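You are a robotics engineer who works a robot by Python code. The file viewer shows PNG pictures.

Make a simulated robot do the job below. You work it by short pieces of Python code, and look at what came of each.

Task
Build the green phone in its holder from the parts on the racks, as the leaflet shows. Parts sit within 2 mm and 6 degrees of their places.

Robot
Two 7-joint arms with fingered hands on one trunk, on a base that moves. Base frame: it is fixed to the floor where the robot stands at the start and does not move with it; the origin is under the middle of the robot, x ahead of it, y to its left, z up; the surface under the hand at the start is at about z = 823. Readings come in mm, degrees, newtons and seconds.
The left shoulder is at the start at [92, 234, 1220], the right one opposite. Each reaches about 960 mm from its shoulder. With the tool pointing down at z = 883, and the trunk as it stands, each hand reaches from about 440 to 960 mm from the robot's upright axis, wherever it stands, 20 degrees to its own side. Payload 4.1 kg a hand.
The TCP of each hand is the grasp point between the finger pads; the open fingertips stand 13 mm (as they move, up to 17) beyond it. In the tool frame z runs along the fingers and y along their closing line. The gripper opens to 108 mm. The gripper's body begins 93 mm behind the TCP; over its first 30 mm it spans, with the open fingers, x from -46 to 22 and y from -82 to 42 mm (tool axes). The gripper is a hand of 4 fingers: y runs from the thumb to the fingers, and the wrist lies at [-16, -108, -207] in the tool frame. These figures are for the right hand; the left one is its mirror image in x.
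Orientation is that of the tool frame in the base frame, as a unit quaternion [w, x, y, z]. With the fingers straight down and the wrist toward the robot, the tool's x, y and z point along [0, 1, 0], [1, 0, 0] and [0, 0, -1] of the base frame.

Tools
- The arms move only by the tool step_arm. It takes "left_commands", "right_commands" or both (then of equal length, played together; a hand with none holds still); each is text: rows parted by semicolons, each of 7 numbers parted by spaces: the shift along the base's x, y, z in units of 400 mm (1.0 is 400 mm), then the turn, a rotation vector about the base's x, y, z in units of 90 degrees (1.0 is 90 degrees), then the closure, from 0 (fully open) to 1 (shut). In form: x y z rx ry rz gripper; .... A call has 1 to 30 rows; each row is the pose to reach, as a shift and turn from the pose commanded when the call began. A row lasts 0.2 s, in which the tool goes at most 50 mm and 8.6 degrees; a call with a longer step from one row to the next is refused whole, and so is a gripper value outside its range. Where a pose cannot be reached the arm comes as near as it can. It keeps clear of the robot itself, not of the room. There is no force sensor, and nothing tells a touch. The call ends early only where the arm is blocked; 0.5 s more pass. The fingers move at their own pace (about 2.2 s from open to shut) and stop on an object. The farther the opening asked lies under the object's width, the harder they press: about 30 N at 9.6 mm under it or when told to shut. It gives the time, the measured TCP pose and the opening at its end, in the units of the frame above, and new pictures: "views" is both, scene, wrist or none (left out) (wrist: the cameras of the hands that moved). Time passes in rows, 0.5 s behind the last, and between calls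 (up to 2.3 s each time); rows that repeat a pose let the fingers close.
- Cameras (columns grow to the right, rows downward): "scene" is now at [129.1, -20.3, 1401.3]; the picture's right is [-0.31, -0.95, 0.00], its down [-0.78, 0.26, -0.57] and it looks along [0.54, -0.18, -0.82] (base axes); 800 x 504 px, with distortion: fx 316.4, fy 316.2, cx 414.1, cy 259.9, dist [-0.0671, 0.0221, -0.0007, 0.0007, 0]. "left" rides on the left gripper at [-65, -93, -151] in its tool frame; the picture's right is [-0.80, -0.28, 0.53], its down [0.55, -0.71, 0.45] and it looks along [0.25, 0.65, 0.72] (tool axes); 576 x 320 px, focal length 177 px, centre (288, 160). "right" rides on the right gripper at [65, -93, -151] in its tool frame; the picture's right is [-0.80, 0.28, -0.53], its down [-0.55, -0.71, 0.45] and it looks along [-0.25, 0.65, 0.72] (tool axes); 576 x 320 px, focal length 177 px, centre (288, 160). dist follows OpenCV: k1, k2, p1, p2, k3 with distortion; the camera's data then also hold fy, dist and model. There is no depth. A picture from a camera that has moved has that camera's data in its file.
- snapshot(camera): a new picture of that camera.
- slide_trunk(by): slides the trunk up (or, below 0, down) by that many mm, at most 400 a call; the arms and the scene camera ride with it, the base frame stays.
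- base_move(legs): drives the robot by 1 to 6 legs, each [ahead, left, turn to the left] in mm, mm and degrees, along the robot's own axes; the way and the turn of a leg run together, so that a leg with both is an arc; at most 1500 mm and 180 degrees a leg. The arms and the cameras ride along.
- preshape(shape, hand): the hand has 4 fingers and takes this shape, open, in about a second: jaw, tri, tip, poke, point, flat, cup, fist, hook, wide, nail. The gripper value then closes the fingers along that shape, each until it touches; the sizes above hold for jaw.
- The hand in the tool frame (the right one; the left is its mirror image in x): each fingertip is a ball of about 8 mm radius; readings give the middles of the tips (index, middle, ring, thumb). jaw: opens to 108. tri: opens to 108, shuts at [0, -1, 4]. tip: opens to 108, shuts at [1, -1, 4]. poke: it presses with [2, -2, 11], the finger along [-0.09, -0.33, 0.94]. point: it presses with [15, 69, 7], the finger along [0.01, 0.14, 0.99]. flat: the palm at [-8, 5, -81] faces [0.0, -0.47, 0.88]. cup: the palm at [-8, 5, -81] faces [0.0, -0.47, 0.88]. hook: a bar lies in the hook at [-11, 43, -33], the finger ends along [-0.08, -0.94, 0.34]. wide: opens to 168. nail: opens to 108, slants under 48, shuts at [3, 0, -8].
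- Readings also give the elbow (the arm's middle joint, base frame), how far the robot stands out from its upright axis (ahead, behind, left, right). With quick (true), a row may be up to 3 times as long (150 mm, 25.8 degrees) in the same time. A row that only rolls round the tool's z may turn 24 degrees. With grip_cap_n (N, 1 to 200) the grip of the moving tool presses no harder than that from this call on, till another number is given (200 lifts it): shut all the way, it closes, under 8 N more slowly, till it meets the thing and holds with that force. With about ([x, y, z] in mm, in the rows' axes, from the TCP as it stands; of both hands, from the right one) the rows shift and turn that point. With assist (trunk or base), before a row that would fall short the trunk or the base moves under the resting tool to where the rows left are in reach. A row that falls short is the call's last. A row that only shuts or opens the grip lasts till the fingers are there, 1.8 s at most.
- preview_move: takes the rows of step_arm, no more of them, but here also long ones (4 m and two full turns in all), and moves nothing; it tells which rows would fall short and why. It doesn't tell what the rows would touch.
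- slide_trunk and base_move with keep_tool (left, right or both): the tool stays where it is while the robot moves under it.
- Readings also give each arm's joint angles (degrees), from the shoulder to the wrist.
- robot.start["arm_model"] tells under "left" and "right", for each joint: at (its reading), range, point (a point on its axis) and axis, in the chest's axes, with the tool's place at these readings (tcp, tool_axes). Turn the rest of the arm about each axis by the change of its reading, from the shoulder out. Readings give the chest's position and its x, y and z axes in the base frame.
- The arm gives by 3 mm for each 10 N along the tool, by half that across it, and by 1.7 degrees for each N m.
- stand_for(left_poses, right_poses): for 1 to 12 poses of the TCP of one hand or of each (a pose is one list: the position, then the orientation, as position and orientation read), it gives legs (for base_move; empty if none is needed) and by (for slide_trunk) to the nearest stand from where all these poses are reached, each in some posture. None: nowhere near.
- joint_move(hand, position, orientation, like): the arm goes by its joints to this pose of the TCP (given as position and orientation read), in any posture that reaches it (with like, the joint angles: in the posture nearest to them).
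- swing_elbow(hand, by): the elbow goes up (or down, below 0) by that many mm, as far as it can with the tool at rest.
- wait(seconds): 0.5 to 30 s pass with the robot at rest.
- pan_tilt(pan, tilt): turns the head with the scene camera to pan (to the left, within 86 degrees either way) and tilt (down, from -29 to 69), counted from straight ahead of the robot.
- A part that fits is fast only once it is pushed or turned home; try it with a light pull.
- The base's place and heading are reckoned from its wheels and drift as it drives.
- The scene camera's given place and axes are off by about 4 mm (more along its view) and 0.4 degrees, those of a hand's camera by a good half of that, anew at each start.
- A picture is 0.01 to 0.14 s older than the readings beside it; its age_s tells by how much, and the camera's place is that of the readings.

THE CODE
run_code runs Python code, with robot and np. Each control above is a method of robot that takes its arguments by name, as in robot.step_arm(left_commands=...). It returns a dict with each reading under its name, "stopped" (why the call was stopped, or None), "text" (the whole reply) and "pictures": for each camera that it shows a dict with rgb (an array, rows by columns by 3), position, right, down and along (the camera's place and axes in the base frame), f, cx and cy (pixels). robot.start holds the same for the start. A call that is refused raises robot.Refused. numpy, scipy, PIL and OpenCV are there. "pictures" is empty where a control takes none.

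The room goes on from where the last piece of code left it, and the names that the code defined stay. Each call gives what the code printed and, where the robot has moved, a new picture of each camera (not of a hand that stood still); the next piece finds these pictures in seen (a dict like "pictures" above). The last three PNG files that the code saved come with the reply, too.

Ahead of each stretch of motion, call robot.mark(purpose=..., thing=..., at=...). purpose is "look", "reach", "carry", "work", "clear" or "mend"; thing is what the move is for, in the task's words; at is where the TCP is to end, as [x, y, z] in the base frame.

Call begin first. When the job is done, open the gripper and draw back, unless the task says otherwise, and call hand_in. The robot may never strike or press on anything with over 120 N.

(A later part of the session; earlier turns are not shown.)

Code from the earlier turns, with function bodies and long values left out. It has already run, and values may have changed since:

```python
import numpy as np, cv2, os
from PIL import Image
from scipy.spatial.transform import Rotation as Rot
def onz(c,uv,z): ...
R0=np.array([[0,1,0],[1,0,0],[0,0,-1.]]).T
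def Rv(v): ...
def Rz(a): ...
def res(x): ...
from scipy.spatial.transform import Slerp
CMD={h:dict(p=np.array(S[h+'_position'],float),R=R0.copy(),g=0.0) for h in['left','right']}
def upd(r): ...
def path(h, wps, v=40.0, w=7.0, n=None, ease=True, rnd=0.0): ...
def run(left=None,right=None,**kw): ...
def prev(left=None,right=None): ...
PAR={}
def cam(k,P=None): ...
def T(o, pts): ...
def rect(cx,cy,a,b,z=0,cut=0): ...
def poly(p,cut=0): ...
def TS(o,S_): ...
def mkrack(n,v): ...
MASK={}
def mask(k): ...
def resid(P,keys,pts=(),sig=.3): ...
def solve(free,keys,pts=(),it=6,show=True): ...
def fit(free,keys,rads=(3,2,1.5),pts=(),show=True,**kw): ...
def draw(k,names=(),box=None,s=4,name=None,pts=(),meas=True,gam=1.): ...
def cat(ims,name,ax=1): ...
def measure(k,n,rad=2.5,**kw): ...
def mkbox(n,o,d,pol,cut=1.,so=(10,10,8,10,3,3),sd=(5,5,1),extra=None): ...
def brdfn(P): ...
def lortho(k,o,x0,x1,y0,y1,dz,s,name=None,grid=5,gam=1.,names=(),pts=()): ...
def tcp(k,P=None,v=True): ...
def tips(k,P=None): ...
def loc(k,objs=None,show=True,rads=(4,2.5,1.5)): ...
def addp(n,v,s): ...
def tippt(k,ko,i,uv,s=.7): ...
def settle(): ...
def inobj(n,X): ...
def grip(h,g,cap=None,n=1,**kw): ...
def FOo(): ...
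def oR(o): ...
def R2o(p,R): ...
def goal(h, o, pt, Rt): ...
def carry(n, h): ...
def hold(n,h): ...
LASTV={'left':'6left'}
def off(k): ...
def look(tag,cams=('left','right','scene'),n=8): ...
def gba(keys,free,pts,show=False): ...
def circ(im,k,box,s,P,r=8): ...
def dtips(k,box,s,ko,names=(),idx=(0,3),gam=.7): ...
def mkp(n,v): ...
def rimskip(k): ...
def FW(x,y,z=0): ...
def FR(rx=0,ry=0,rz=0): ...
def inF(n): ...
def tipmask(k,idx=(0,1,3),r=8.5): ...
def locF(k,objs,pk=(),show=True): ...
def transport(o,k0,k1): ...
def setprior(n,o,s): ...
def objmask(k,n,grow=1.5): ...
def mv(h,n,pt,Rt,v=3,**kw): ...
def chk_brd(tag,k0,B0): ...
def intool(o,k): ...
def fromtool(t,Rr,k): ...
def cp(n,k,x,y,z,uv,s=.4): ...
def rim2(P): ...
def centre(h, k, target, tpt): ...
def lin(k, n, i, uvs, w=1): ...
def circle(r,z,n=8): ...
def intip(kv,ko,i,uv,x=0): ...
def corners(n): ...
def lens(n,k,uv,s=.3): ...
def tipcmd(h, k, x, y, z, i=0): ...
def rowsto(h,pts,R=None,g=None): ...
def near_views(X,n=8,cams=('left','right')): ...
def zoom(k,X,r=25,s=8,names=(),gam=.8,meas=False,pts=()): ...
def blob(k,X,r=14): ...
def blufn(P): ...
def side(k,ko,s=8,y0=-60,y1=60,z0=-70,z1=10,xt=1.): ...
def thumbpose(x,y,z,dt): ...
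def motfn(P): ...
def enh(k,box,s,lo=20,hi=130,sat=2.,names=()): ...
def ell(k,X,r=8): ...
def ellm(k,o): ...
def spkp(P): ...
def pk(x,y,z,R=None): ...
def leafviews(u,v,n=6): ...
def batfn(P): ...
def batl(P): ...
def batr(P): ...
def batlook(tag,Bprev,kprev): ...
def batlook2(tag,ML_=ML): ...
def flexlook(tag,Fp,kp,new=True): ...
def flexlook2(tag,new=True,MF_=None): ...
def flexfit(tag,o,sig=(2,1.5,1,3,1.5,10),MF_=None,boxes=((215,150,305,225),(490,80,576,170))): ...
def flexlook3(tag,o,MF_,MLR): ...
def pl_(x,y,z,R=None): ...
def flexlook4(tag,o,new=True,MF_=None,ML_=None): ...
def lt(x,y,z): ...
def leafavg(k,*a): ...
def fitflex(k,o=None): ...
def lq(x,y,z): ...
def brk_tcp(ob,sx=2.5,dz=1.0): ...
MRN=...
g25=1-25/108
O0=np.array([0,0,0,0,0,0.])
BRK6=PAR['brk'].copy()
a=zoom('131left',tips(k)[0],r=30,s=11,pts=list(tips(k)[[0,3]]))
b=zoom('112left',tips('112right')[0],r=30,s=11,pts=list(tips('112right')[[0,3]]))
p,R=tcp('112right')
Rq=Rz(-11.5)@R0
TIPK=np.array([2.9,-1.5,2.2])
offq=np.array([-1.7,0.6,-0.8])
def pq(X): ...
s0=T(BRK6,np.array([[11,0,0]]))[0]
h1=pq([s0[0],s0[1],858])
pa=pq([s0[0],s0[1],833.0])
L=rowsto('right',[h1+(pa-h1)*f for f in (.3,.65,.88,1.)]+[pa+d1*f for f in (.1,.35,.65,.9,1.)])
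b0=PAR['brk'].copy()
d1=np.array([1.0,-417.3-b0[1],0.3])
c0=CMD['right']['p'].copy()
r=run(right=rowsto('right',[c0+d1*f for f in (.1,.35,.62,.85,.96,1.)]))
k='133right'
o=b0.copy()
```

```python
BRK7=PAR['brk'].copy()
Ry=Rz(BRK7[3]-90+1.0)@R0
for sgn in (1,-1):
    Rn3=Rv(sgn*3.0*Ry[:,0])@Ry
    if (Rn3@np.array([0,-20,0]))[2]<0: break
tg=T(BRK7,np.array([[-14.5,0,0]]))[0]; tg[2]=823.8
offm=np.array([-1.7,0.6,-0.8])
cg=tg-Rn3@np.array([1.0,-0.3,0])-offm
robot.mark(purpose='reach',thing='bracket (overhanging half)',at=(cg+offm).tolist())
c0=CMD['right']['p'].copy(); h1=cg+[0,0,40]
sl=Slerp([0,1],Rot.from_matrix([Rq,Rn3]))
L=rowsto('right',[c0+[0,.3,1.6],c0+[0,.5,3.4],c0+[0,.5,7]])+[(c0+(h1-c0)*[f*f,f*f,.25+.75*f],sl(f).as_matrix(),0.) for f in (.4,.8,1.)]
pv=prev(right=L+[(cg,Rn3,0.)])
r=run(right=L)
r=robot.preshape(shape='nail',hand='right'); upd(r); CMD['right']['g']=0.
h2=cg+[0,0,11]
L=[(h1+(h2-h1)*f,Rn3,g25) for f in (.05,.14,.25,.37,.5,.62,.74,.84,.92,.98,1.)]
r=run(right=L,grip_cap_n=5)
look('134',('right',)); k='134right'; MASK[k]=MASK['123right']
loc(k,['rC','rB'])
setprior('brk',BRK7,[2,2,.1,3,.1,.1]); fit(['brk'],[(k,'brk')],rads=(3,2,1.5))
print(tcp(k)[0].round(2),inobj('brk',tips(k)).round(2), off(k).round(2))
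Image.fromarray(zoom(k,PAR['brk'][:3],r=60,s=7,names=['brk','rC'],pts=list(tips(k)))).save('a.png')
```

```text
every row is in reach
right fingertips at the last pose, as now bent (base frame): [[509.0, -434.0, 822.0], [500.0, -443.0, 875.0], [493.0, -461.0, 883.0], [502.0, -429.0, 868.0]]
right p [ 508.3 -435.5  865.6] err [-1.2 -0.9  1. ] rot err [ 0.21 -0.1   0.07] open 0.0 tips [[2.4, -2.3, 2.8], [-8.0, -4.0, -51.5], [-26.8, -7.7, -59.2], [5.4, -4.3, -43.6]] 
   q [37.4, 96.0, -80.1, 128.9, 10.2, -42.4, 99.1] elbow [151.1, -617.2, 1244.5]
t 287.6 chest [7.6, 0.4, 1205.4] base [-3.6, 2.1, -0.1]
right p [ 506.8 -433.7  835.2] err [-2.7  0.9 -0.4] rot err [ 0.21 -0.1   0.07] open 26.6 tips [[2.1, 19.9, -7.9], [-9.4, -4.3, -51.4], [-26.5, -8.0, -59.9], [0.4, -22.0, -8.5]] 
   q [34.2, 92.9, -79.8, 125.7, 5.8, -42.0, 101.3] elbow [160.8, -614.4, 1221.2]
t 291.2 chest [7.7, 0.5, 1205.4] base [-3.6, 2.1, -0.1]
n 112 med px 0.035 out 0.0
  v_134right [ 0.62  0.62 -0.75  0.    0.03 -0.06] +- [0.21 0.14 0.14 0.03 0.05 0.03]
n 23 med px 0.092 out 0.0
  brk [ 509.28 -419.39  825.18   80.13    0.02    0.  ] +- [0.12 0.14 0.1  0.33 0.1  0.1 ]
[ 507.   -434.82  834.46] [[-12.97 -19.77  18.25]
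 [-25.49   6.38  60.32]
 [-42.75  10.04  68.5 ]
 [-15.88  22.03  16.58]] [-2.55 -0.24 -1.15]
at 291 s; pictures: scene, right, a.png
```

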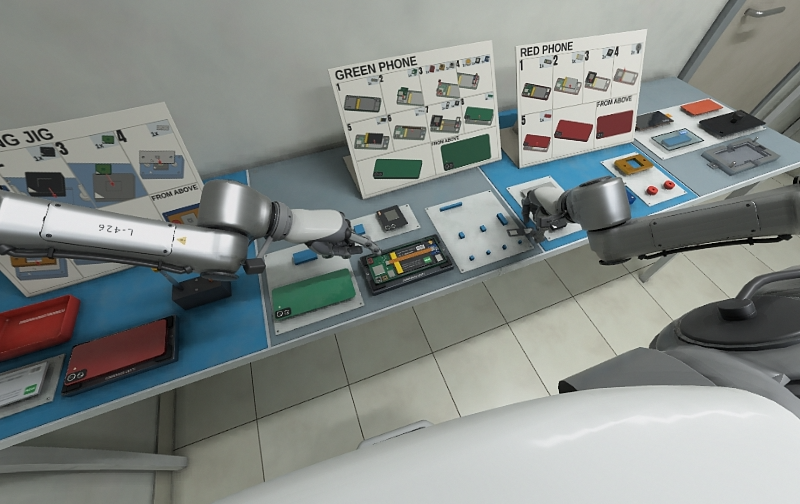

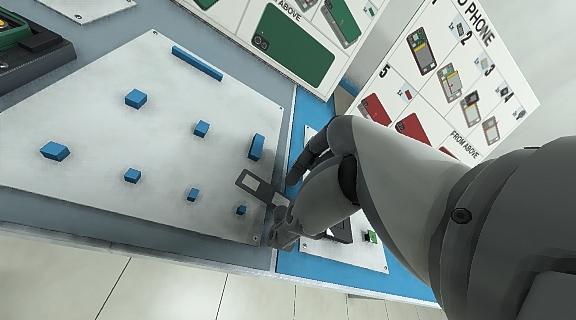

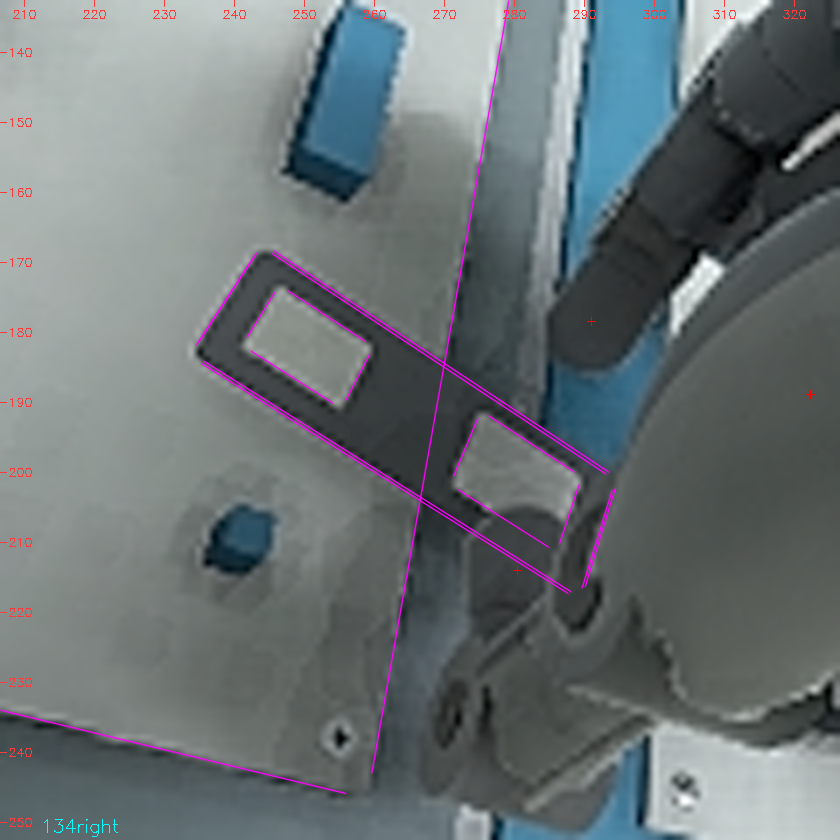

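```python
BRK8=PAR['brk'].copy()
c0=CMD['right']['p'].copy(); d=oR(BRK8)@np.array([0.5,-0.9,-11.4])
r=run(right=[(c0+d*np.array([min(1,f*1.6),min(1,f*1.6),f]),Rn3,g25) for f in (.35,.7,.92,1.)])
look('135',('right',)); k='135right'; MASK[k]=MASK['123right']
loc(k,['rC','rB'])
print(tcp(k)[0].round(2),inobj('brk',tips(k))[[0,3]].round(2), off(k).round(2))
Image.fromarray(zoom(k,PAR['brk'][:3],r=50,s=8,names=['brk','rC'],pts=list(tips(k)))).save('a.png')
```

```text
right p [ 508.9 -434.2  824.6] err [-1.6  0.   0.4] rot err [ 0.21 -0.1   0.07] open 26.1 tips [[2.1, 19.9, -7.9], [-9.4, -4.3, -51.4], [-26.9, -7.5, -59.9], [0.5, -20.8, -8.9]] 
   q [33.3, 91.5, -79.7, 124.3, 4.7, -41.9, 101.8] elbow [160.3, -613.6, 1210.0]
t 292.4 chest [7.7, 0.5, 1205.4] base [-3.6, 2.1, -0.1]
n 102 med px 0.041 out 0.0
  v_135right [ 0.33  1.23  0.26  0.02  0.02 -0.01] +- [0.24 0.16 0.15 0.04 0.06 0.04]
[ 508.57 -434.64  823.58] [[-12.52 -21.3    7.36]
 [-15.31  19.34   6.18]] [-1.95 -0.41 -0.63]
at 292 s; pictures: scene, right, a.png
```

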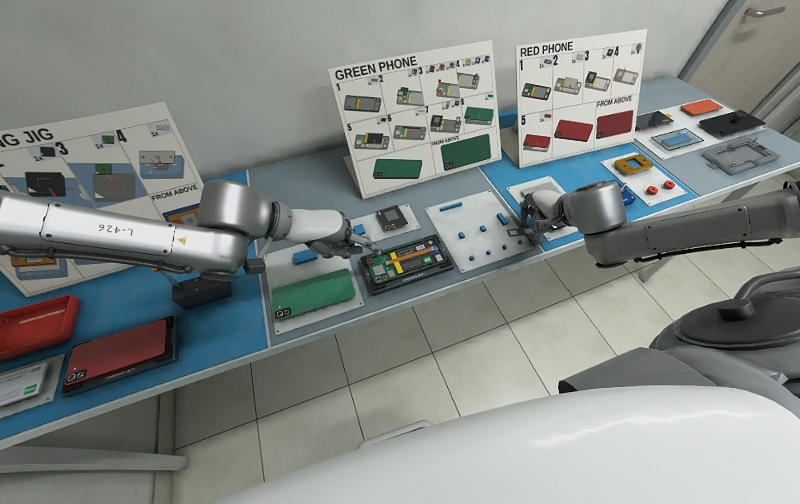

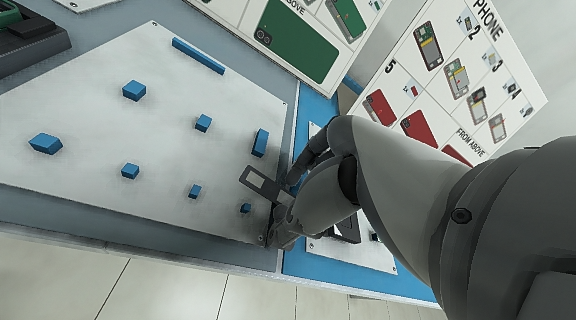

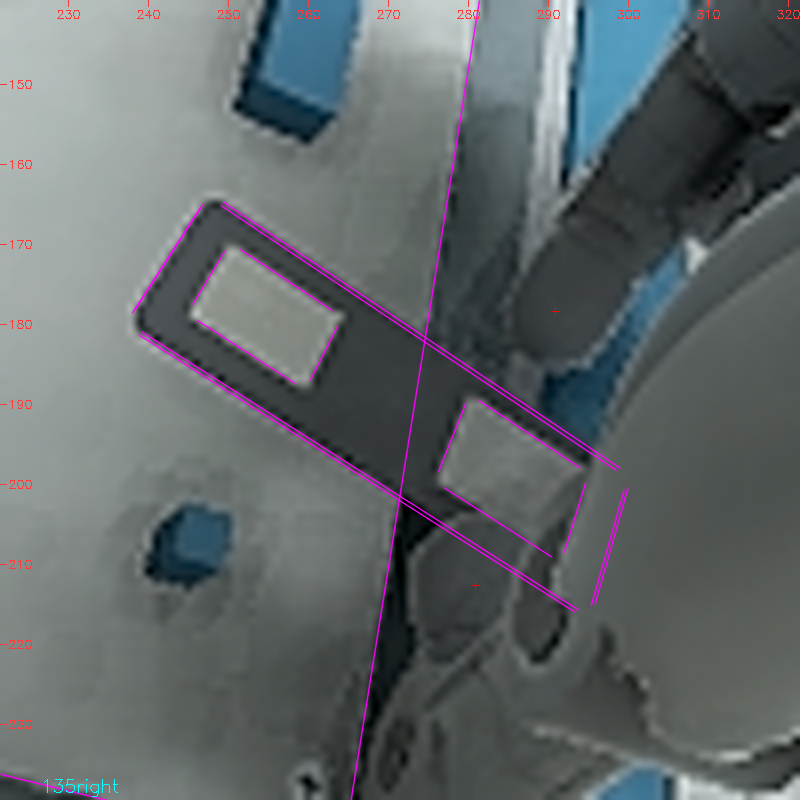

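```python
c0=CMD['right']['p'].copy()
r=run(right=[(c0+[0,0,-.6],Rn3,g25),(c0+[0,0,-.6],Rn3,1.)],grip_cap_n=5)
look('136',('right',)); k='136right'; MASK[k]=MRN
loc(k,['rC','rB'])
print(tcp(k)[0].round(2),inobj('brk',tips(k))[[0,3]].round(2), off(k).round(2))
a=zoom(k,PAR['brk'][:3],r=50,s=8,names=['brk','rC'],pts=list(tips(k)))
setprior('brk',BRK8,[2,2,1.5,4,4,4]); fit(['brk'],[(k,'brk')],rads=(3,2,1.5)); print((PAR['brk']-BRK8).round(2),inobj('brk',tips(k))[[0,3]].round(2))
cat([a,zoom(k,PAR['brk'][:3],r=50,s=8,names=['brk'],meas=True)],'a.png');
```

```text
right p [ 509.  -434.3  824.8] err [-1.5 -0.1  1.2] rot err [ 0.21 -0.1   0.07] open 13.3 tips [[1.6, 13.7, -6.1], [-8.9, -4.2, -55.0], [-27.4, -8.1, -62.4], [1.3, -15.5, -8.3]] 
   q [33.3, 91.5, -79.7, 124.3, 4.7, -41.9, 101.8] elbow [160.3, -613.6, 1210.0]
t 293.9 chest [7.7, 0.5, 1205.4] base [-3.6, 2.1, -0.1]
n 102 med px 0.033 out 0.0
  v_136right [0.27 1.19 0.3  0.02 0.02 0.  ] +- [0.24 0.15 0.15 0.03 0.06 0.04]
[ 508.66 -434.66  823.86] [[-13.2  -15.31   5.51]
 [-14.36  13.95   6.14]] [-1.86 -0.43  0.24]
n 19 med px 0.054 out 0.0
  brk [ 510.68 -419.62  825.25   81.55    1.19   -3.03] +- [0.65 0.35 1.   1.38 1.07 1.9 ]
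[ 1.4  -0.23  0.06  1.42  1.18 -3.03] [[-13.24 -13.44   6.43]
 [-13.66  15.84   6.48]]
at 294 s; pictures: scene, right, a.png
```

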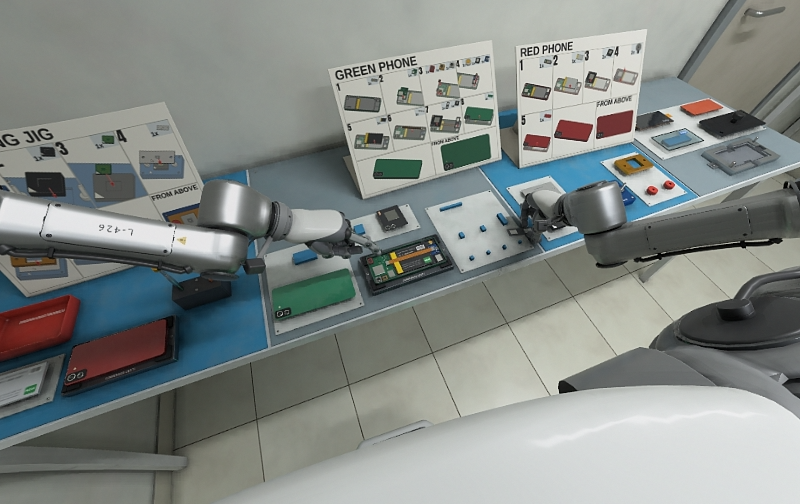

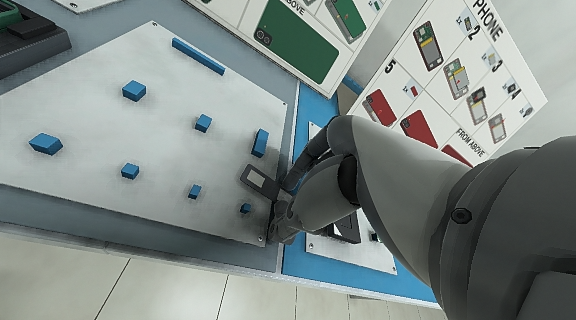

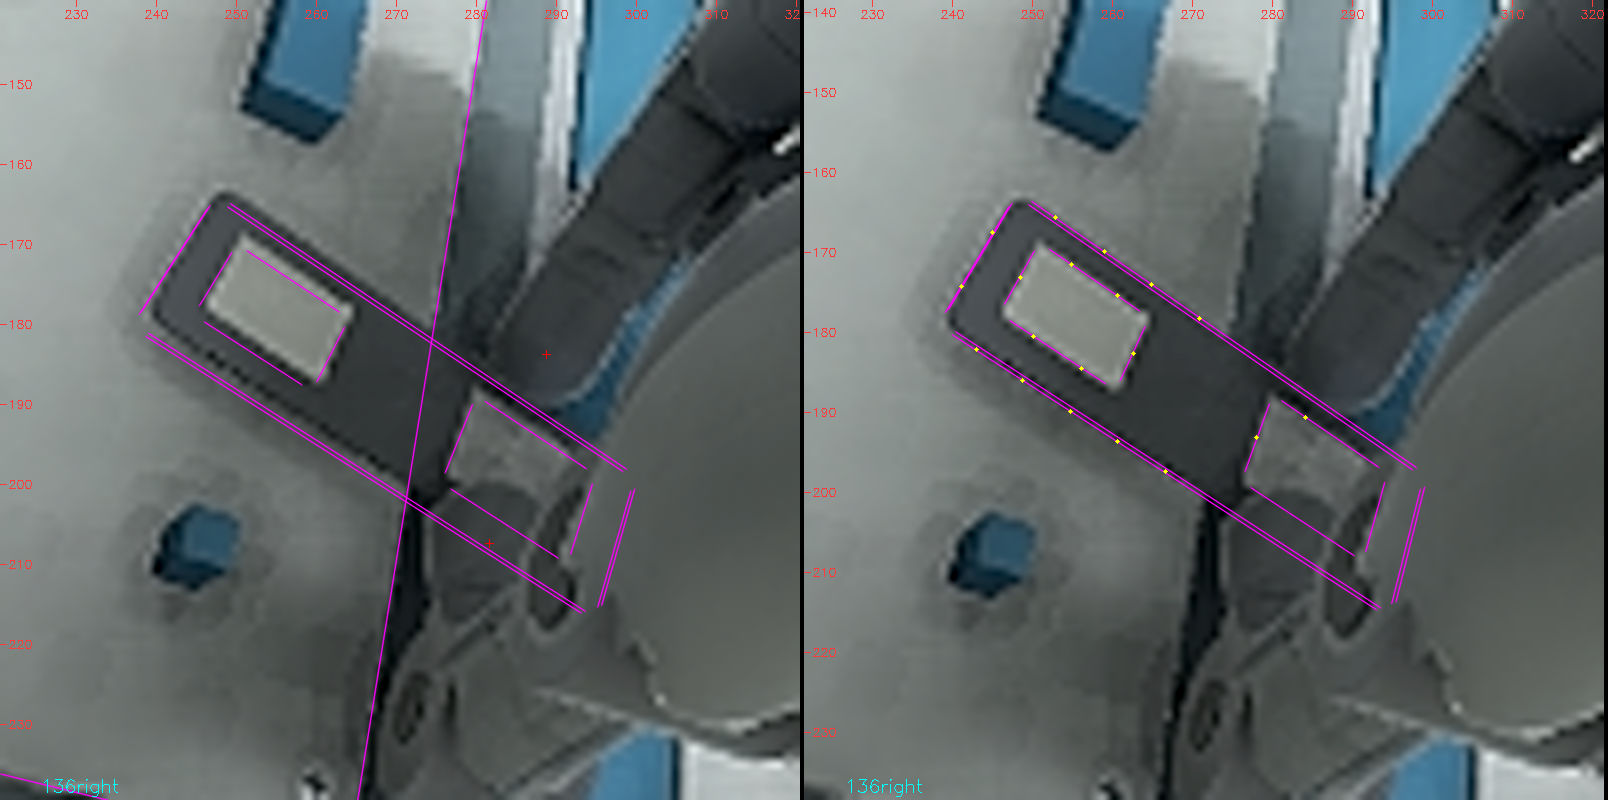

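```python
BRK9=PAR['brk'].copy(); c0=CMD['right']['p'].copy()
robot.mark(purpose='carry',thing='bracket',at=FW(14,-68.2,9).tolist())
r=run(right=rowsto('right',[c0+[0,0,3],c0+[0,0,9],c0+[0,1,16]]))
look('137',('right',)); k='137right'; MASK[k]=MRN
loc(k,['rC','rB'])
o=transport(BRK9,'136right',k); setprior('brk',o,[2,2,1.5,3,4,4])
a=zoom(k,PAR['brk'][:3],r=50,s=8,names=['brk'],pts=list(tips(k)))
fit(['brk'],[(k,'brk')],rads=(3,2,1.5)); print((PAR['brk']-o).round(2))
print(inobj('brk',tips(k))[[0,3]].round(2), intool(PAR['brk'],k)[0].round(2))
cat([a,zoom(k,PAR['brk'][:3],r=50,s=8,names=['brk'],meas=True)],'a.png');
```

```text
right p [ 509.2 -434.1  839.1] err [-1.3 -0.9 -0.5] rot err [ 0.21 -0.1   0.07] open 12.6 tips [[1.6, 13.7, -6.1], [-9.2, -2.5, -60.3], [-27.1, -5.6, -68.4], [1.3, -15.5, -8.3]] 
   q [34.5, 93.0, -79.4, 126.1, 6.9, -42.4, 100.6] elbow [156.9, -611.3, 1221.0]
t 295.1 chest [7.8, 0.5, 1205.4] base [-3.6, 2.1, -0.1]
n 116 med px 0.041 out 0.0
  v_137right [ 0.3   0.82 -0.48 -0.09  0.02 -0.03] +- [0.21 0.14 0.14 0.03 0.05 0.03]
n 10 med px 0.181 out 0.1
  brk [ 511.31 -417.11  839.21   78.85   -2.71   -4.99] +- [0.69 0.36 1.02 1.47 1.84 2.  ]
[ 0.02  0.95 -0.71 -2.67 -3.88 -1.96]
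[[-13.28 -14.64   6.65]
 [-14.96  14.51   8.82]] [16.12 -0.23 -0.6 ]
at 295 s; pictures: scene, right, a.png
```

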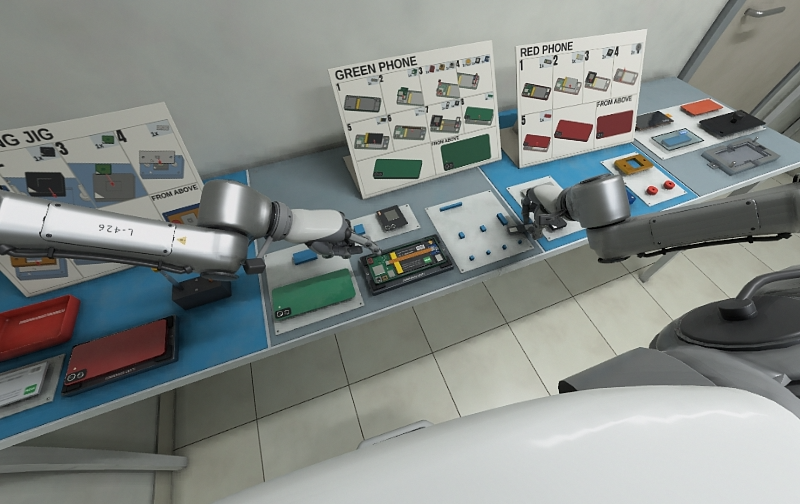

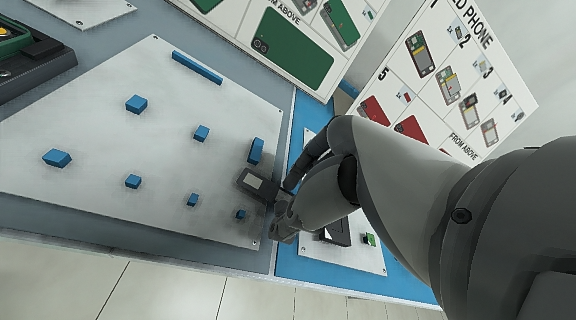

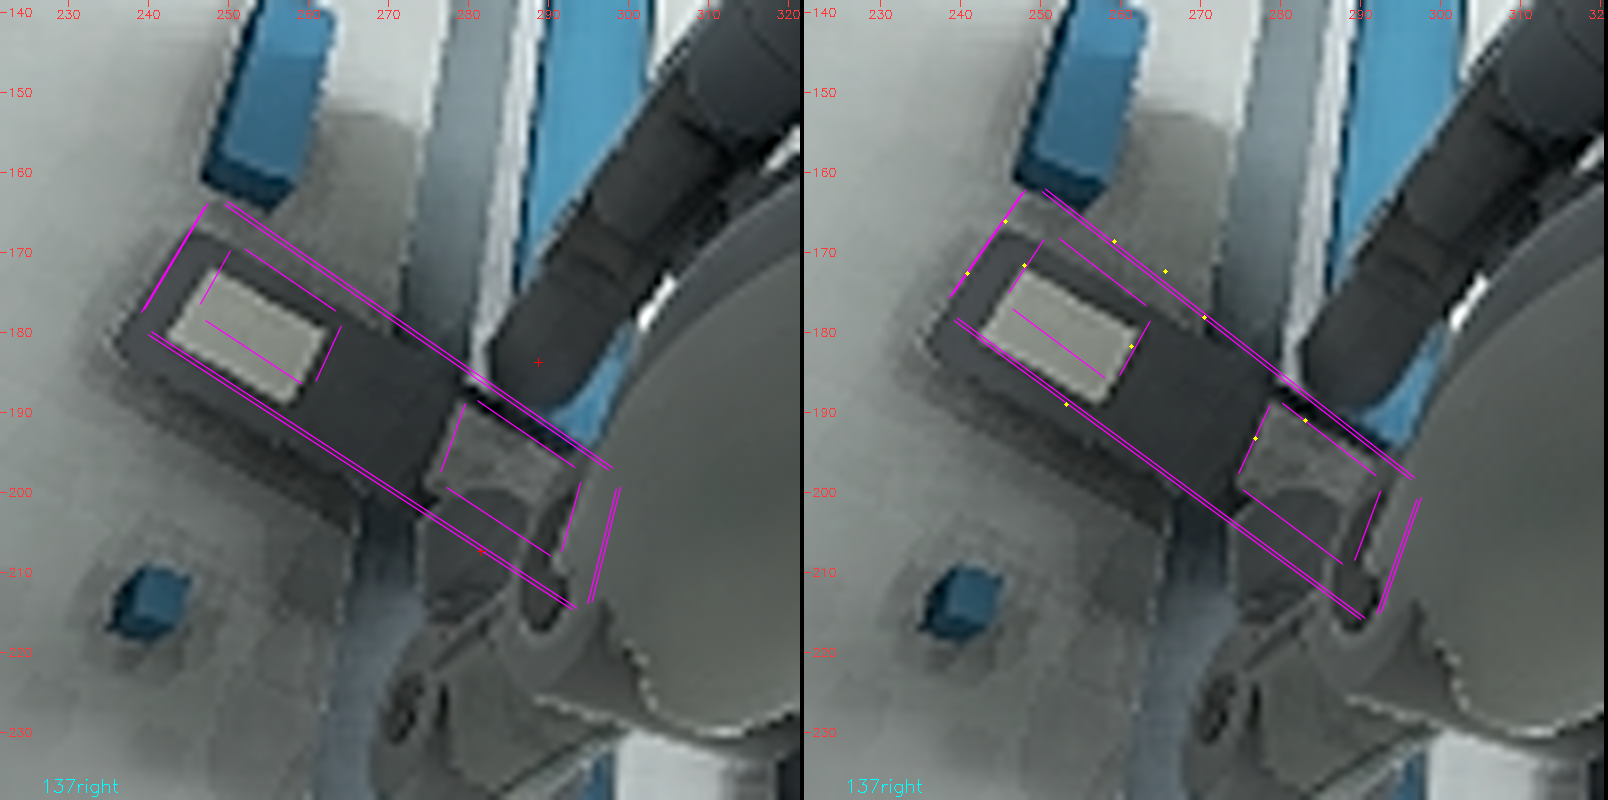

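```python
def rot_about_grip(o,deg,k):
    p,R=tcp(k); ax=R[:,1]; g0=T(o,np.array([[-13.5,0,0]]))[0]; dR=Rv(deg*ax)
    return R2o(g0+dR@(o[:3]-g0),dR@oR(o))
for dg in (-9,9):
    o2=rot_about_grip(o,dg,k); print(o2.round(1))
    if o2[5]>o[5]: ob=o2
setprior('brk',ob,[2,2,2,3,4,5]); fit(['brk'],[(k,'brk')],rads=(2.5,1.5,1.2))
print(inobj('brk',tips(k))[[0,3]].round(2), intool(PAR['brk'],k)[0].round(2), T(PAR['brk'],np.array([[34.5,0,0],[-34.5,0,0]])).round(1))
a=zoom(k,PAR['brk'][:3],r=50,s=8,names=['brk'],meas=True)
look('137b',('right','scene','left'))
PAR['v_137bright']=PAR['v_137right'].copy(); MASK['137bright']=MRN
cat([a,zoom('137bright',PAR['brk'][:3],r=50,s=8,names=['brk'])],'a.png')
cat([zoom('137bscene',PAR['brk'][:3],r=25,s=14,names=['brk']),zoom('137bleft',PAR['brk'][:3],r=25,s=14,names=['brk'])],'b.png');
```

```text
[ 511.4 -418.1  837.8   81.     1.1    6. ]
[ 511.1 -418.3  842.    82.1    1.2  -12. ]
n 17 med px 0.062 out 0.06
  brk [ 510.75 -417.43  837.04   80.79   -0.25    5.85] +- [0.65 0.3  1.01 1.55 1.5  2.34]
[[-14.69 -14.4    6.81]
 [-15.57  14.87   7.48]] [15.72 -0.85  1.54] [[ 516.3 -383.6  833.5]
 [ 505.3 -451.3  840.6]]
at 295 s; pictures: a.png, b.png
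```

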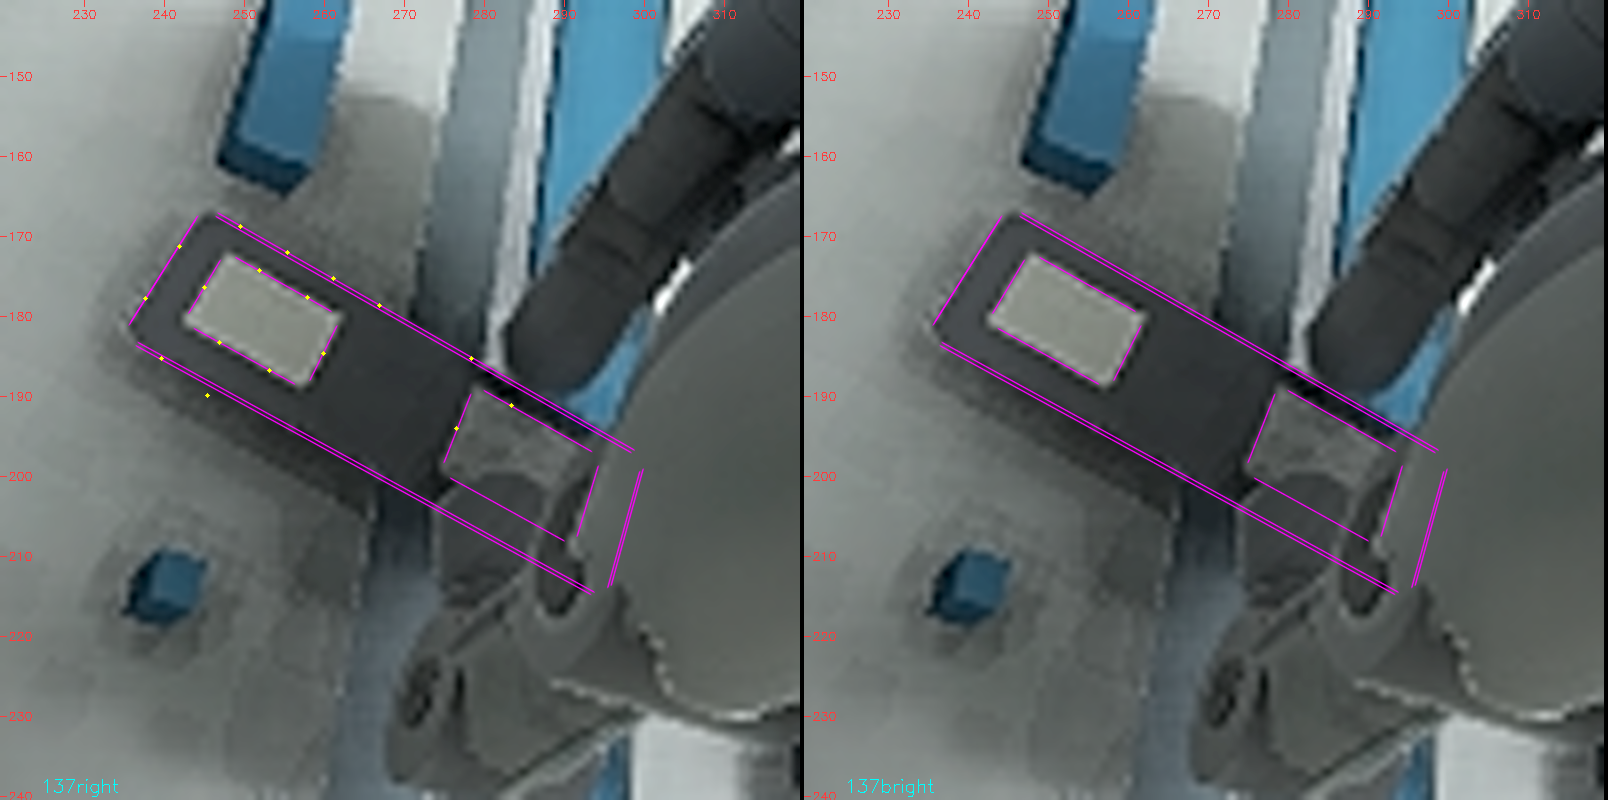

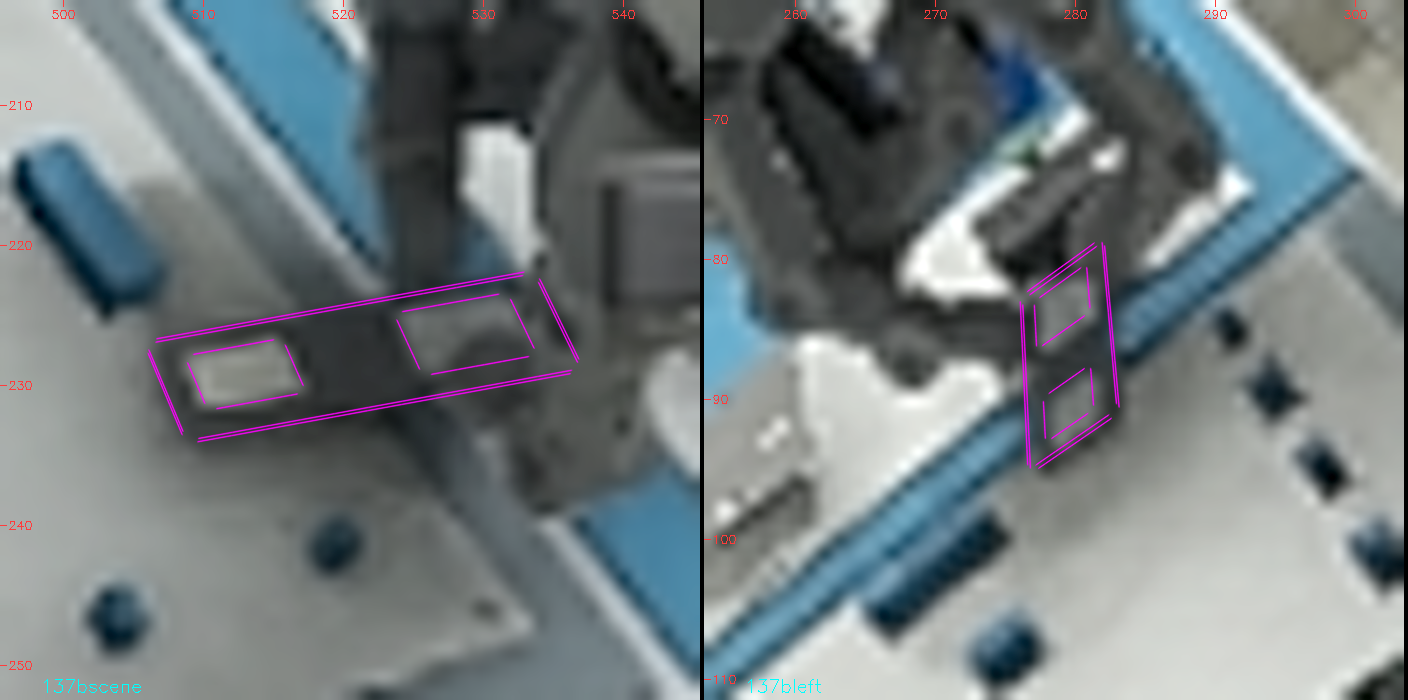

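```python
o=PAR['brk'].copy(); BRK10=o.copy(); LASTV['right']='137right'
Rt=FR()@Rz(180)
pc,Rc=goal('right',o,FW(0,-68.2,21),Rt)
c0=CMD['right']['p'].copy(); R0c=CMD['right']['R'].copy()
sl=Slerp([0,1],Rot.from_matrix([R0c,Rc]))
wps=[(c0+(pc-c0)*[.06,.06,0]+[0,0,16],sl(.1).as_matrix(),None,9),(c0+(pc-c0)*[.35,.35,0]+[0,0,27],sl(.38).as_matrix(),None),(c0+(pc-c0)*[.9,.9,1]+[0,0,7],sl(.88).as_matrix(),None),(pc,Rc,None,14)]
L=path('right',wps,v=22,w=7.5,rnd=1.)
print(len(L),pc); pv=prev(right=L)
if pv['text'].startswith('every'):
    r=run(right=L)
    look('138'); k='138right'; MASK[k]=MRN
    PAR['brk']=transport(BRK10,'137right',k)
    draw(k,['brk','rim2'],(200,100,360,260),5,name='a.png',meas=False,gam=.7);
    MASK['138left']=MASK['109left']
    draw('138left',['brk','rim2'],(250,80,350,170),9,name='b.png',meas=False,gam=.8);
```

```text
17 [ 525.3923255  -194.90667562  859.72174297]
every row is in reach
right fingertips at the last pose, as now bent (base frame): [[521.0, -182.0, 868.0], [539.0, -201.0, 919.0], [558.0, -203.0, 925.0], [524.0, -212.0, 868.0]]
right p [ 523.5 -195.7  859.5] err [-1.9 -0.8 -0.2] rot err [0.01 0.35 0.08] open 0.0 tips [[3.6, 5.6, -8.0], [-8.7, -4.4, -55.2], [-27.1, -7.8, -64.2], [1.8, -6.7, -8.7]] 
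   q [99.9, 57.9, -145.2, 104.2, 12.0, 31.6, 53.4] elbow [392.7, -448.4, 1323.7]
t 299.1 chest [8.8, 3.3, 1204.2] base [-3.6, 2.1, -0.1]
at 299 s; pictures: scene, right, a.png, b.png
```

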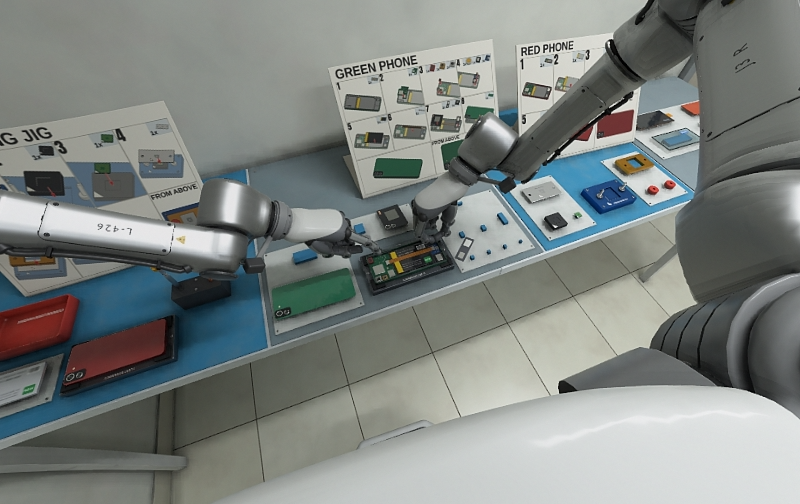

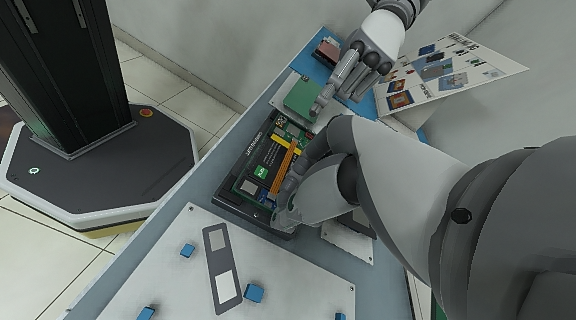

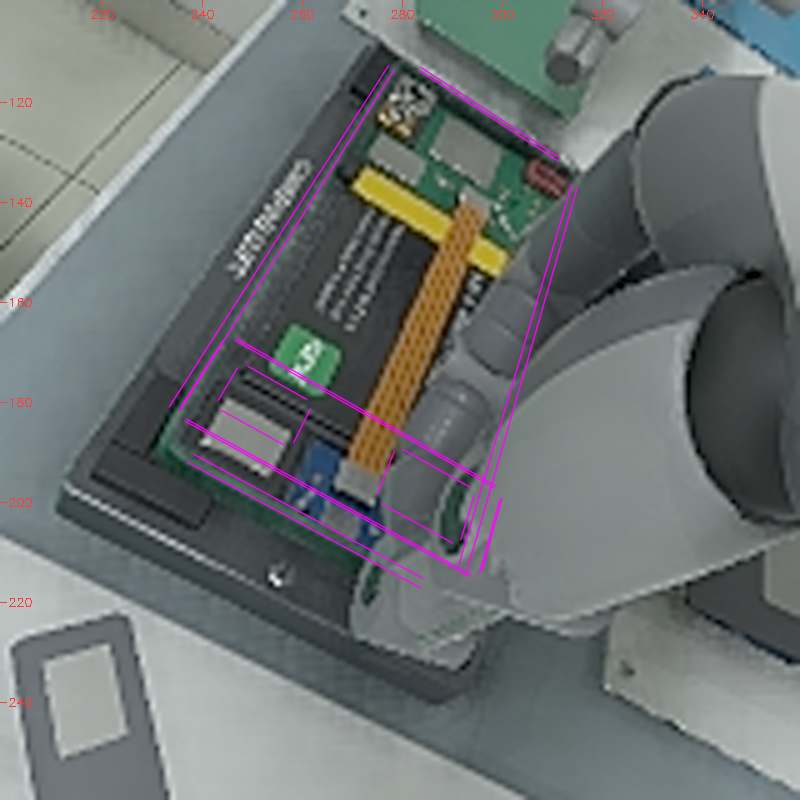

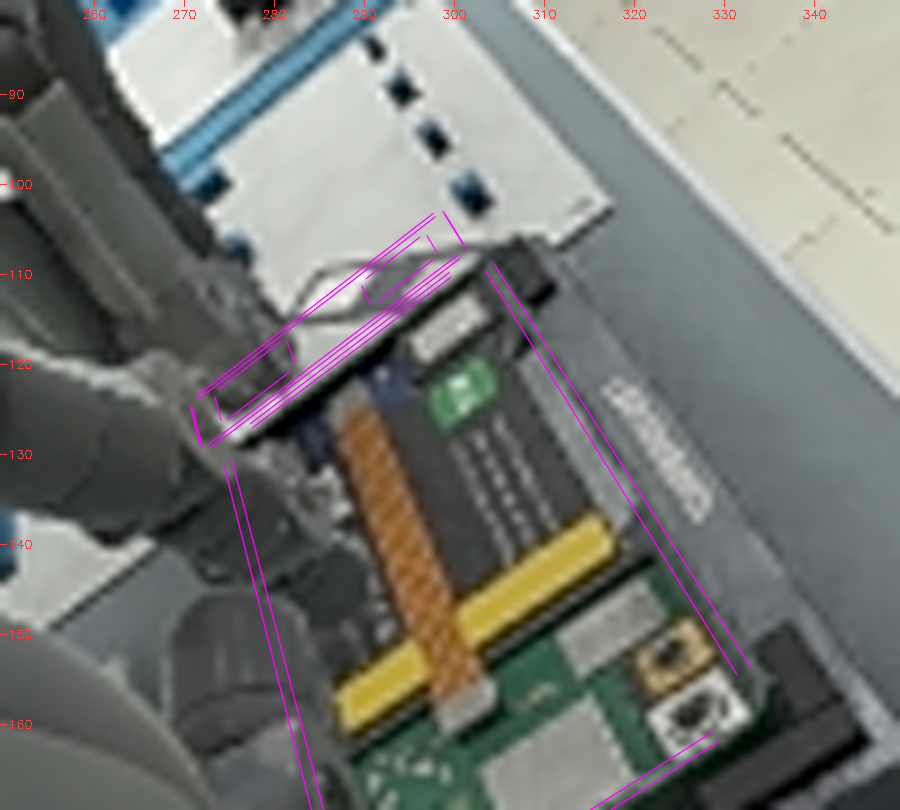

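```python
k='138right'
MASK[k]=[[(274,195),(283,172),(300,145),(330,112),(365,112),(470,163),(576,138),(576,320),(425,320),(420,280),(362,210),(328,226),(298,232),(285,236),(268,228)]]
loc(k,['rC','rim2'])
c=cam(k); E=onz(c,np.array([[213,226],[228,308]],float),825.2); print(E)
d=E[0]-E[1]
setprior('brk',[*E.mean(0)[:2],825.2,np.degrees(np.arctan2(d[1],d[0])),0,0],[5,5,.3,6,1,1]); fit(['brk'],[(k,'brk')],rads=(4,3,2,1.5))
BRK11=PAR['brk'].copy()
a=lortho(k,O0,410,560,-320,-190,824.3,5.5,grid=10,names=['brk','rC'],gam=.7)
b=lortho('123right',O0,410,560,-320,-190,824.3,5.5,grid=10,names=['brk','rC'],gam=.6)
cat([a,b],'a.png'); print(cam(k)['position'],cam('123right')['position'])
```

```text
n 60 med px 0.058 out 0.0
  v_138right [-0.52 -0.64 -0.13 -0.03  0.01 -0.08] +- [0.37 0.28 0.28 0.09 0.09 0.05]
[[ 479.36527155 -244.27411217  825.2       ]
 [ 526.39597063 -291.64965621  825.2       ]]
n 47 med px 0.075 out 0.0
  brk [ 503.56 -267.12  825.03  135.18    0.28   -0.05] +- [0.08 0.07 0.24 0.2  0.84 0.79]
[ 483.4312089  -298.55885998 1013.46331863] [ 429.9239986  -217.83109211  991.74364142]
at 299 s; pictures: a.png
```

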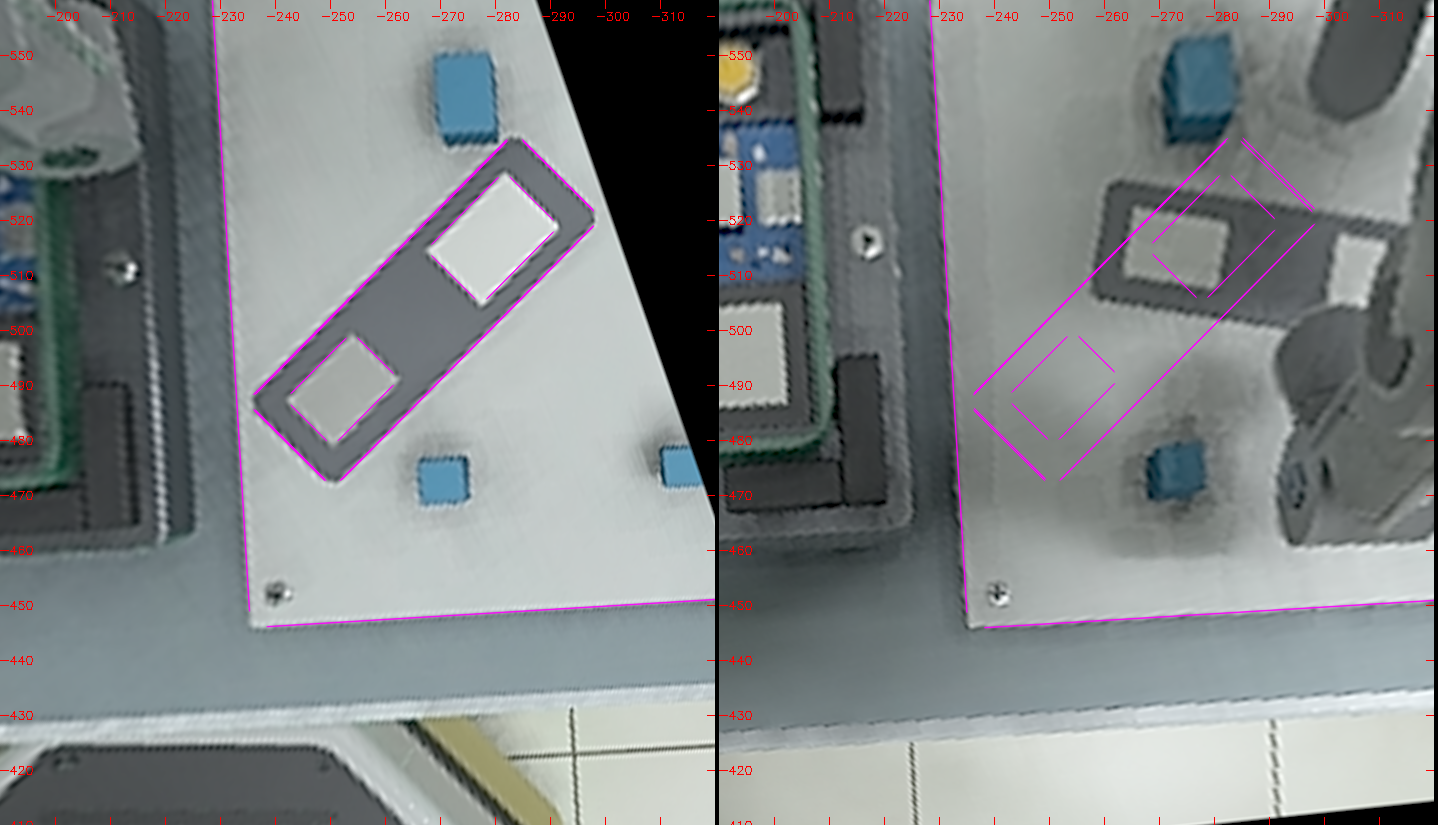

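```python
ims=[]
for kk,kr in [('122scene','122right'),('138scene','138right')]:
    p,R=tcp(kr); o=R2o(p,np.stack([-R[:,2],R[:,1],np.cross(-R[:,2],R[:,1])],1))
    ims.append(lortho(kk,o,-20,70,-60,60,0,6,grid=10,gam=.7,pts=list(tips(kr)[[0,1,3]])))
cat(ims,'a.png')
from scipy.interpolate import PchipInterpolator
KP=np.array([[503.56,-267.12,135.2],[491,-255.5,148],[472,-246,165],[458,-243.8,171],[449.8,-243.5,172]])
ss=np.r_[0,np.cumsum(np.linalg.norm(np.diff(KP[:,:2],axis=0),axis=1))]; ss/=ss[-1]; PI=PchipInterpolator(ss,KP)
obst={'post':np.array([[476.3,-266],[468.5,-266.5],[476.5,-275]]),'P1':np.array([[534.5,-280.3],[534,-269]]),'holder':np.array([[x,-225+(x-463)*.058] for x in range(463,560,3)])}
for s in np.linspace(0,1,11):
    x,y,a=PI(s); out=[]
    for n,Pts in obst.items():
        q=(Pts-[x,y])@Rz(a)[:2,:2]; dd=np.maximum(np.abs(q)-[34.5,11.06],0); out.append((n,round(np.linalg.norm(dd,axis=1).min(),1)))
    print(round(s,1),np.round([x,y,a],1),out)
```

```text
0.0 [ 503.6 -267.1  135.2] [('post', np.float64(7.4)), ('P1', np.float64(1.4)), ('holder', np.float64(11.4))]
0.1 [ 499.4 -262.5  139.7] [('post', np.float64(6.5)), ('P1', np.float64(3.8)), ('holder', np.float64(7.9))]
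0.2 [ 494.9 -258.4  144.2] [('post', np.float64(6.0)), ('P1', np.float64(4.7)), ('holder', np.float64(5.0))]
0.3 [ 490.1 -254.9  148.9] [('post', np.float64(5.6)), ('P1', np.float64(10.4)), ('holder', np.float64(2.8))]
0.4 [ 484.9 -251.6  154.1] [('post', np.float64(5.6)), ('P1', np.float64(17.2)), ('holder', np.float64(3.3))]
0.5 [ 479.5 -248.7  159.4] [('post', np.float64(6.2)), ('P1', np.float64(23.7)), ('holder', np.float64(5.3))]
0.6 [ 473.8 -246.5  163.9] [('post', np.float64(7.0)), ('P1', np.float64(29.6)), ('holder', np.float64(6.6))]
0.7 [ 468.  -245.1  167.2] [('post', np.float64(7.5)), ('P1', np.float64(35.2)), ('holder', np.float64(7.5))]
0.8 [ 461.9 -244.2  169.9] [('post', np.float64(7.9)), ('P1', np.float64(40.8)), ('holder', np.float64(8.0))]
0.9 [ 455.9 -243.7  171.4] [('post', np.float64(7.9)), ('P1', np.float64(46.6)), ('holder', np.float64(8.5))]
1.0 [ 449.8 -243.5  172. ] [('post', np.float64(7.5)), ('P1', np.float64(52.5)), ('holder', np.float64(9.1))]
at 299 s; pictures: a.png
```

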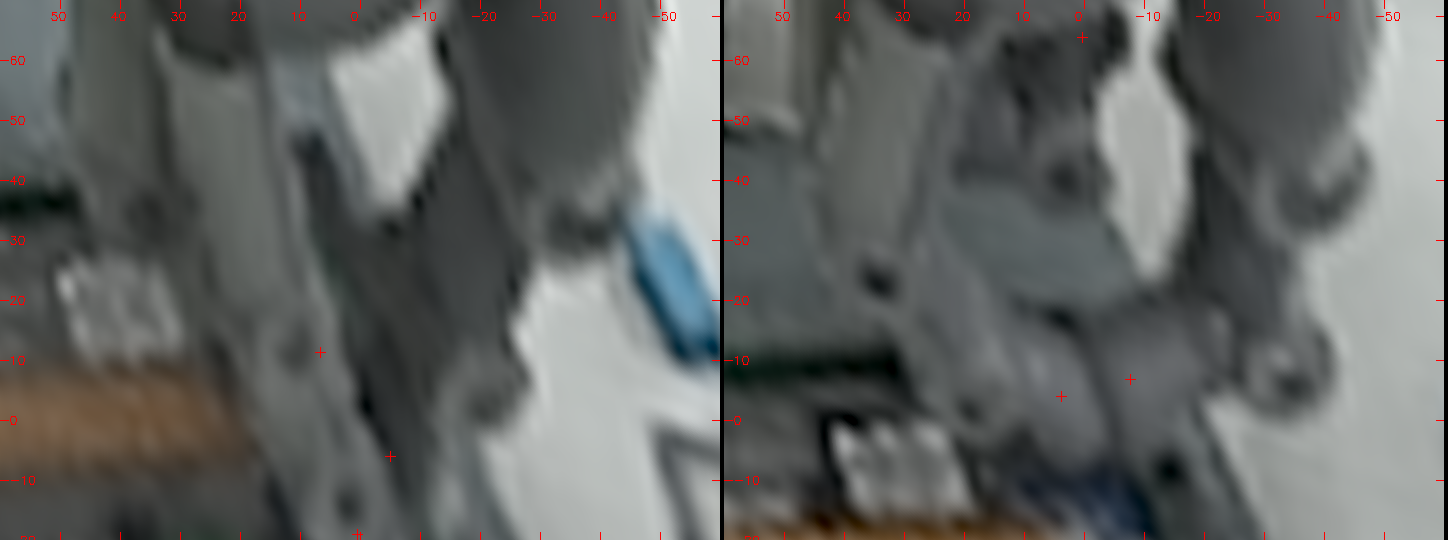

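```python
Rt3=Rz(BRK11[3]-90)@R0
offm=np.array([-2.0,-0.3,-0.6])
tg=T(BRK11,np.array([[-13,0,0]]))[0]
ch=np.array([tg[0],tg[1],825.1+10+4+5])-Rt3@np.array([0,1,0])-offm
robot.mark(purpose='mend',thing='bracket (dropped out again, slide it to the rack corner)',at=[462,-245,838])
c0=CMD['right']['p'].copy(); h1=ch+[0,0,27]
L=path('right',[(c0+(h1-c0)*[.4,.4,.9],Slerp([0,1],Rot.from_matrix([CMD['right']['R'],Rt3]))(.4).as_matrix(),None),(h1,Rt3,None)],v=25,w=8,rnd=.7)
pv=prev(right=L); print(len(L),h1)
if pv['text'].startswith('every'):
    r=run(right=L)
    r=robot.preshape(shape='tri',hand='right'); upd(r); CMD['right']['g']=0.
    L=[(h1+(ch-h1)*f,Rt3,1.) for f in (.03,.08,.15,.24,.34,.45,.56,.67,.78,.88,.96,1.)]
    r=run(right=L,grip_cap_n=10)
    look('139',('right',)); k='139right'; MASK[k]=MASK['120right']
    loc(k,['rC','rB'])
    print(inobj('brk',tips(k)).round(2), off(k).round(2))
    Image.fromarray(zoom(k,PAR['brk'][:3],r=60,s=7,names=['brk','rC'],pts=list(tips(k)))).save('a.png')
```

```text
every row is in reach
right fingertips at the last pose, as now bent (base frame): [[513.0, -271.0, 880.0], [516.0, -287.0, 929.0], [526.0, -302.0, 937.0], [506.0, -281.0, 881.0]]
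8 [ 514.07343259 -276.69801411  871.7       ]
right p [ 513.4 -277.8  872.2] err [-0.7 -1.1  0.5] rot err [0.09 0.21 0.01] open 0.0 tips [[3.6, 5.6, -8.0], [-8.6, -2.8, -62.2], [-27.8, -4.9, -70.2], [3.1, -6.2, -8.1]] 
   q [85.0, 83.7, -126.9, 126.4, 14.3, -13.1, 69.1] elbow [267.5, -567.5, 1291.6]
t 301.0 chest [9.3, 2.7, 1204.5] base [-3.6, 2.1, -0.1]
right p [ 511.8 -277.7  846.3] err [-2.3 -1.   1.6] rot err [0.09 0.21 0.16] open 0.0 tips [[10.3, 4.1, 3.8], [-9.5, 1.1, 3.4], [-27.2, -4.0, -71.0], [2.2, -5.2, 1.7]] 
   q [77.4, 82.1, -121.4, 124.0, 10.7, -13.7, 70.4] elbow [272.3, -569.7, 1267.6]
t 308.4 chest [9.5, 2.9, 1204.5] base [-3.6, 2.1, -0.1]
n 69 med px 0.043 out 0.0
  v_139right [-0.14 -0.02  0.5   0.1   0.06 -0.02] +- [0.3  0.2  0.16 0.04 0.07 0.04]
[[ -3.2   -2.99  16.15]
 [-23.01  -0.03  16.42]
 [-41.21   5.09  90.7 ]
 [-11.34   6.29  18.19]] [-1.6  -0.68  0.2 ]
at 308 s; pictures: scene, right, a.png
```

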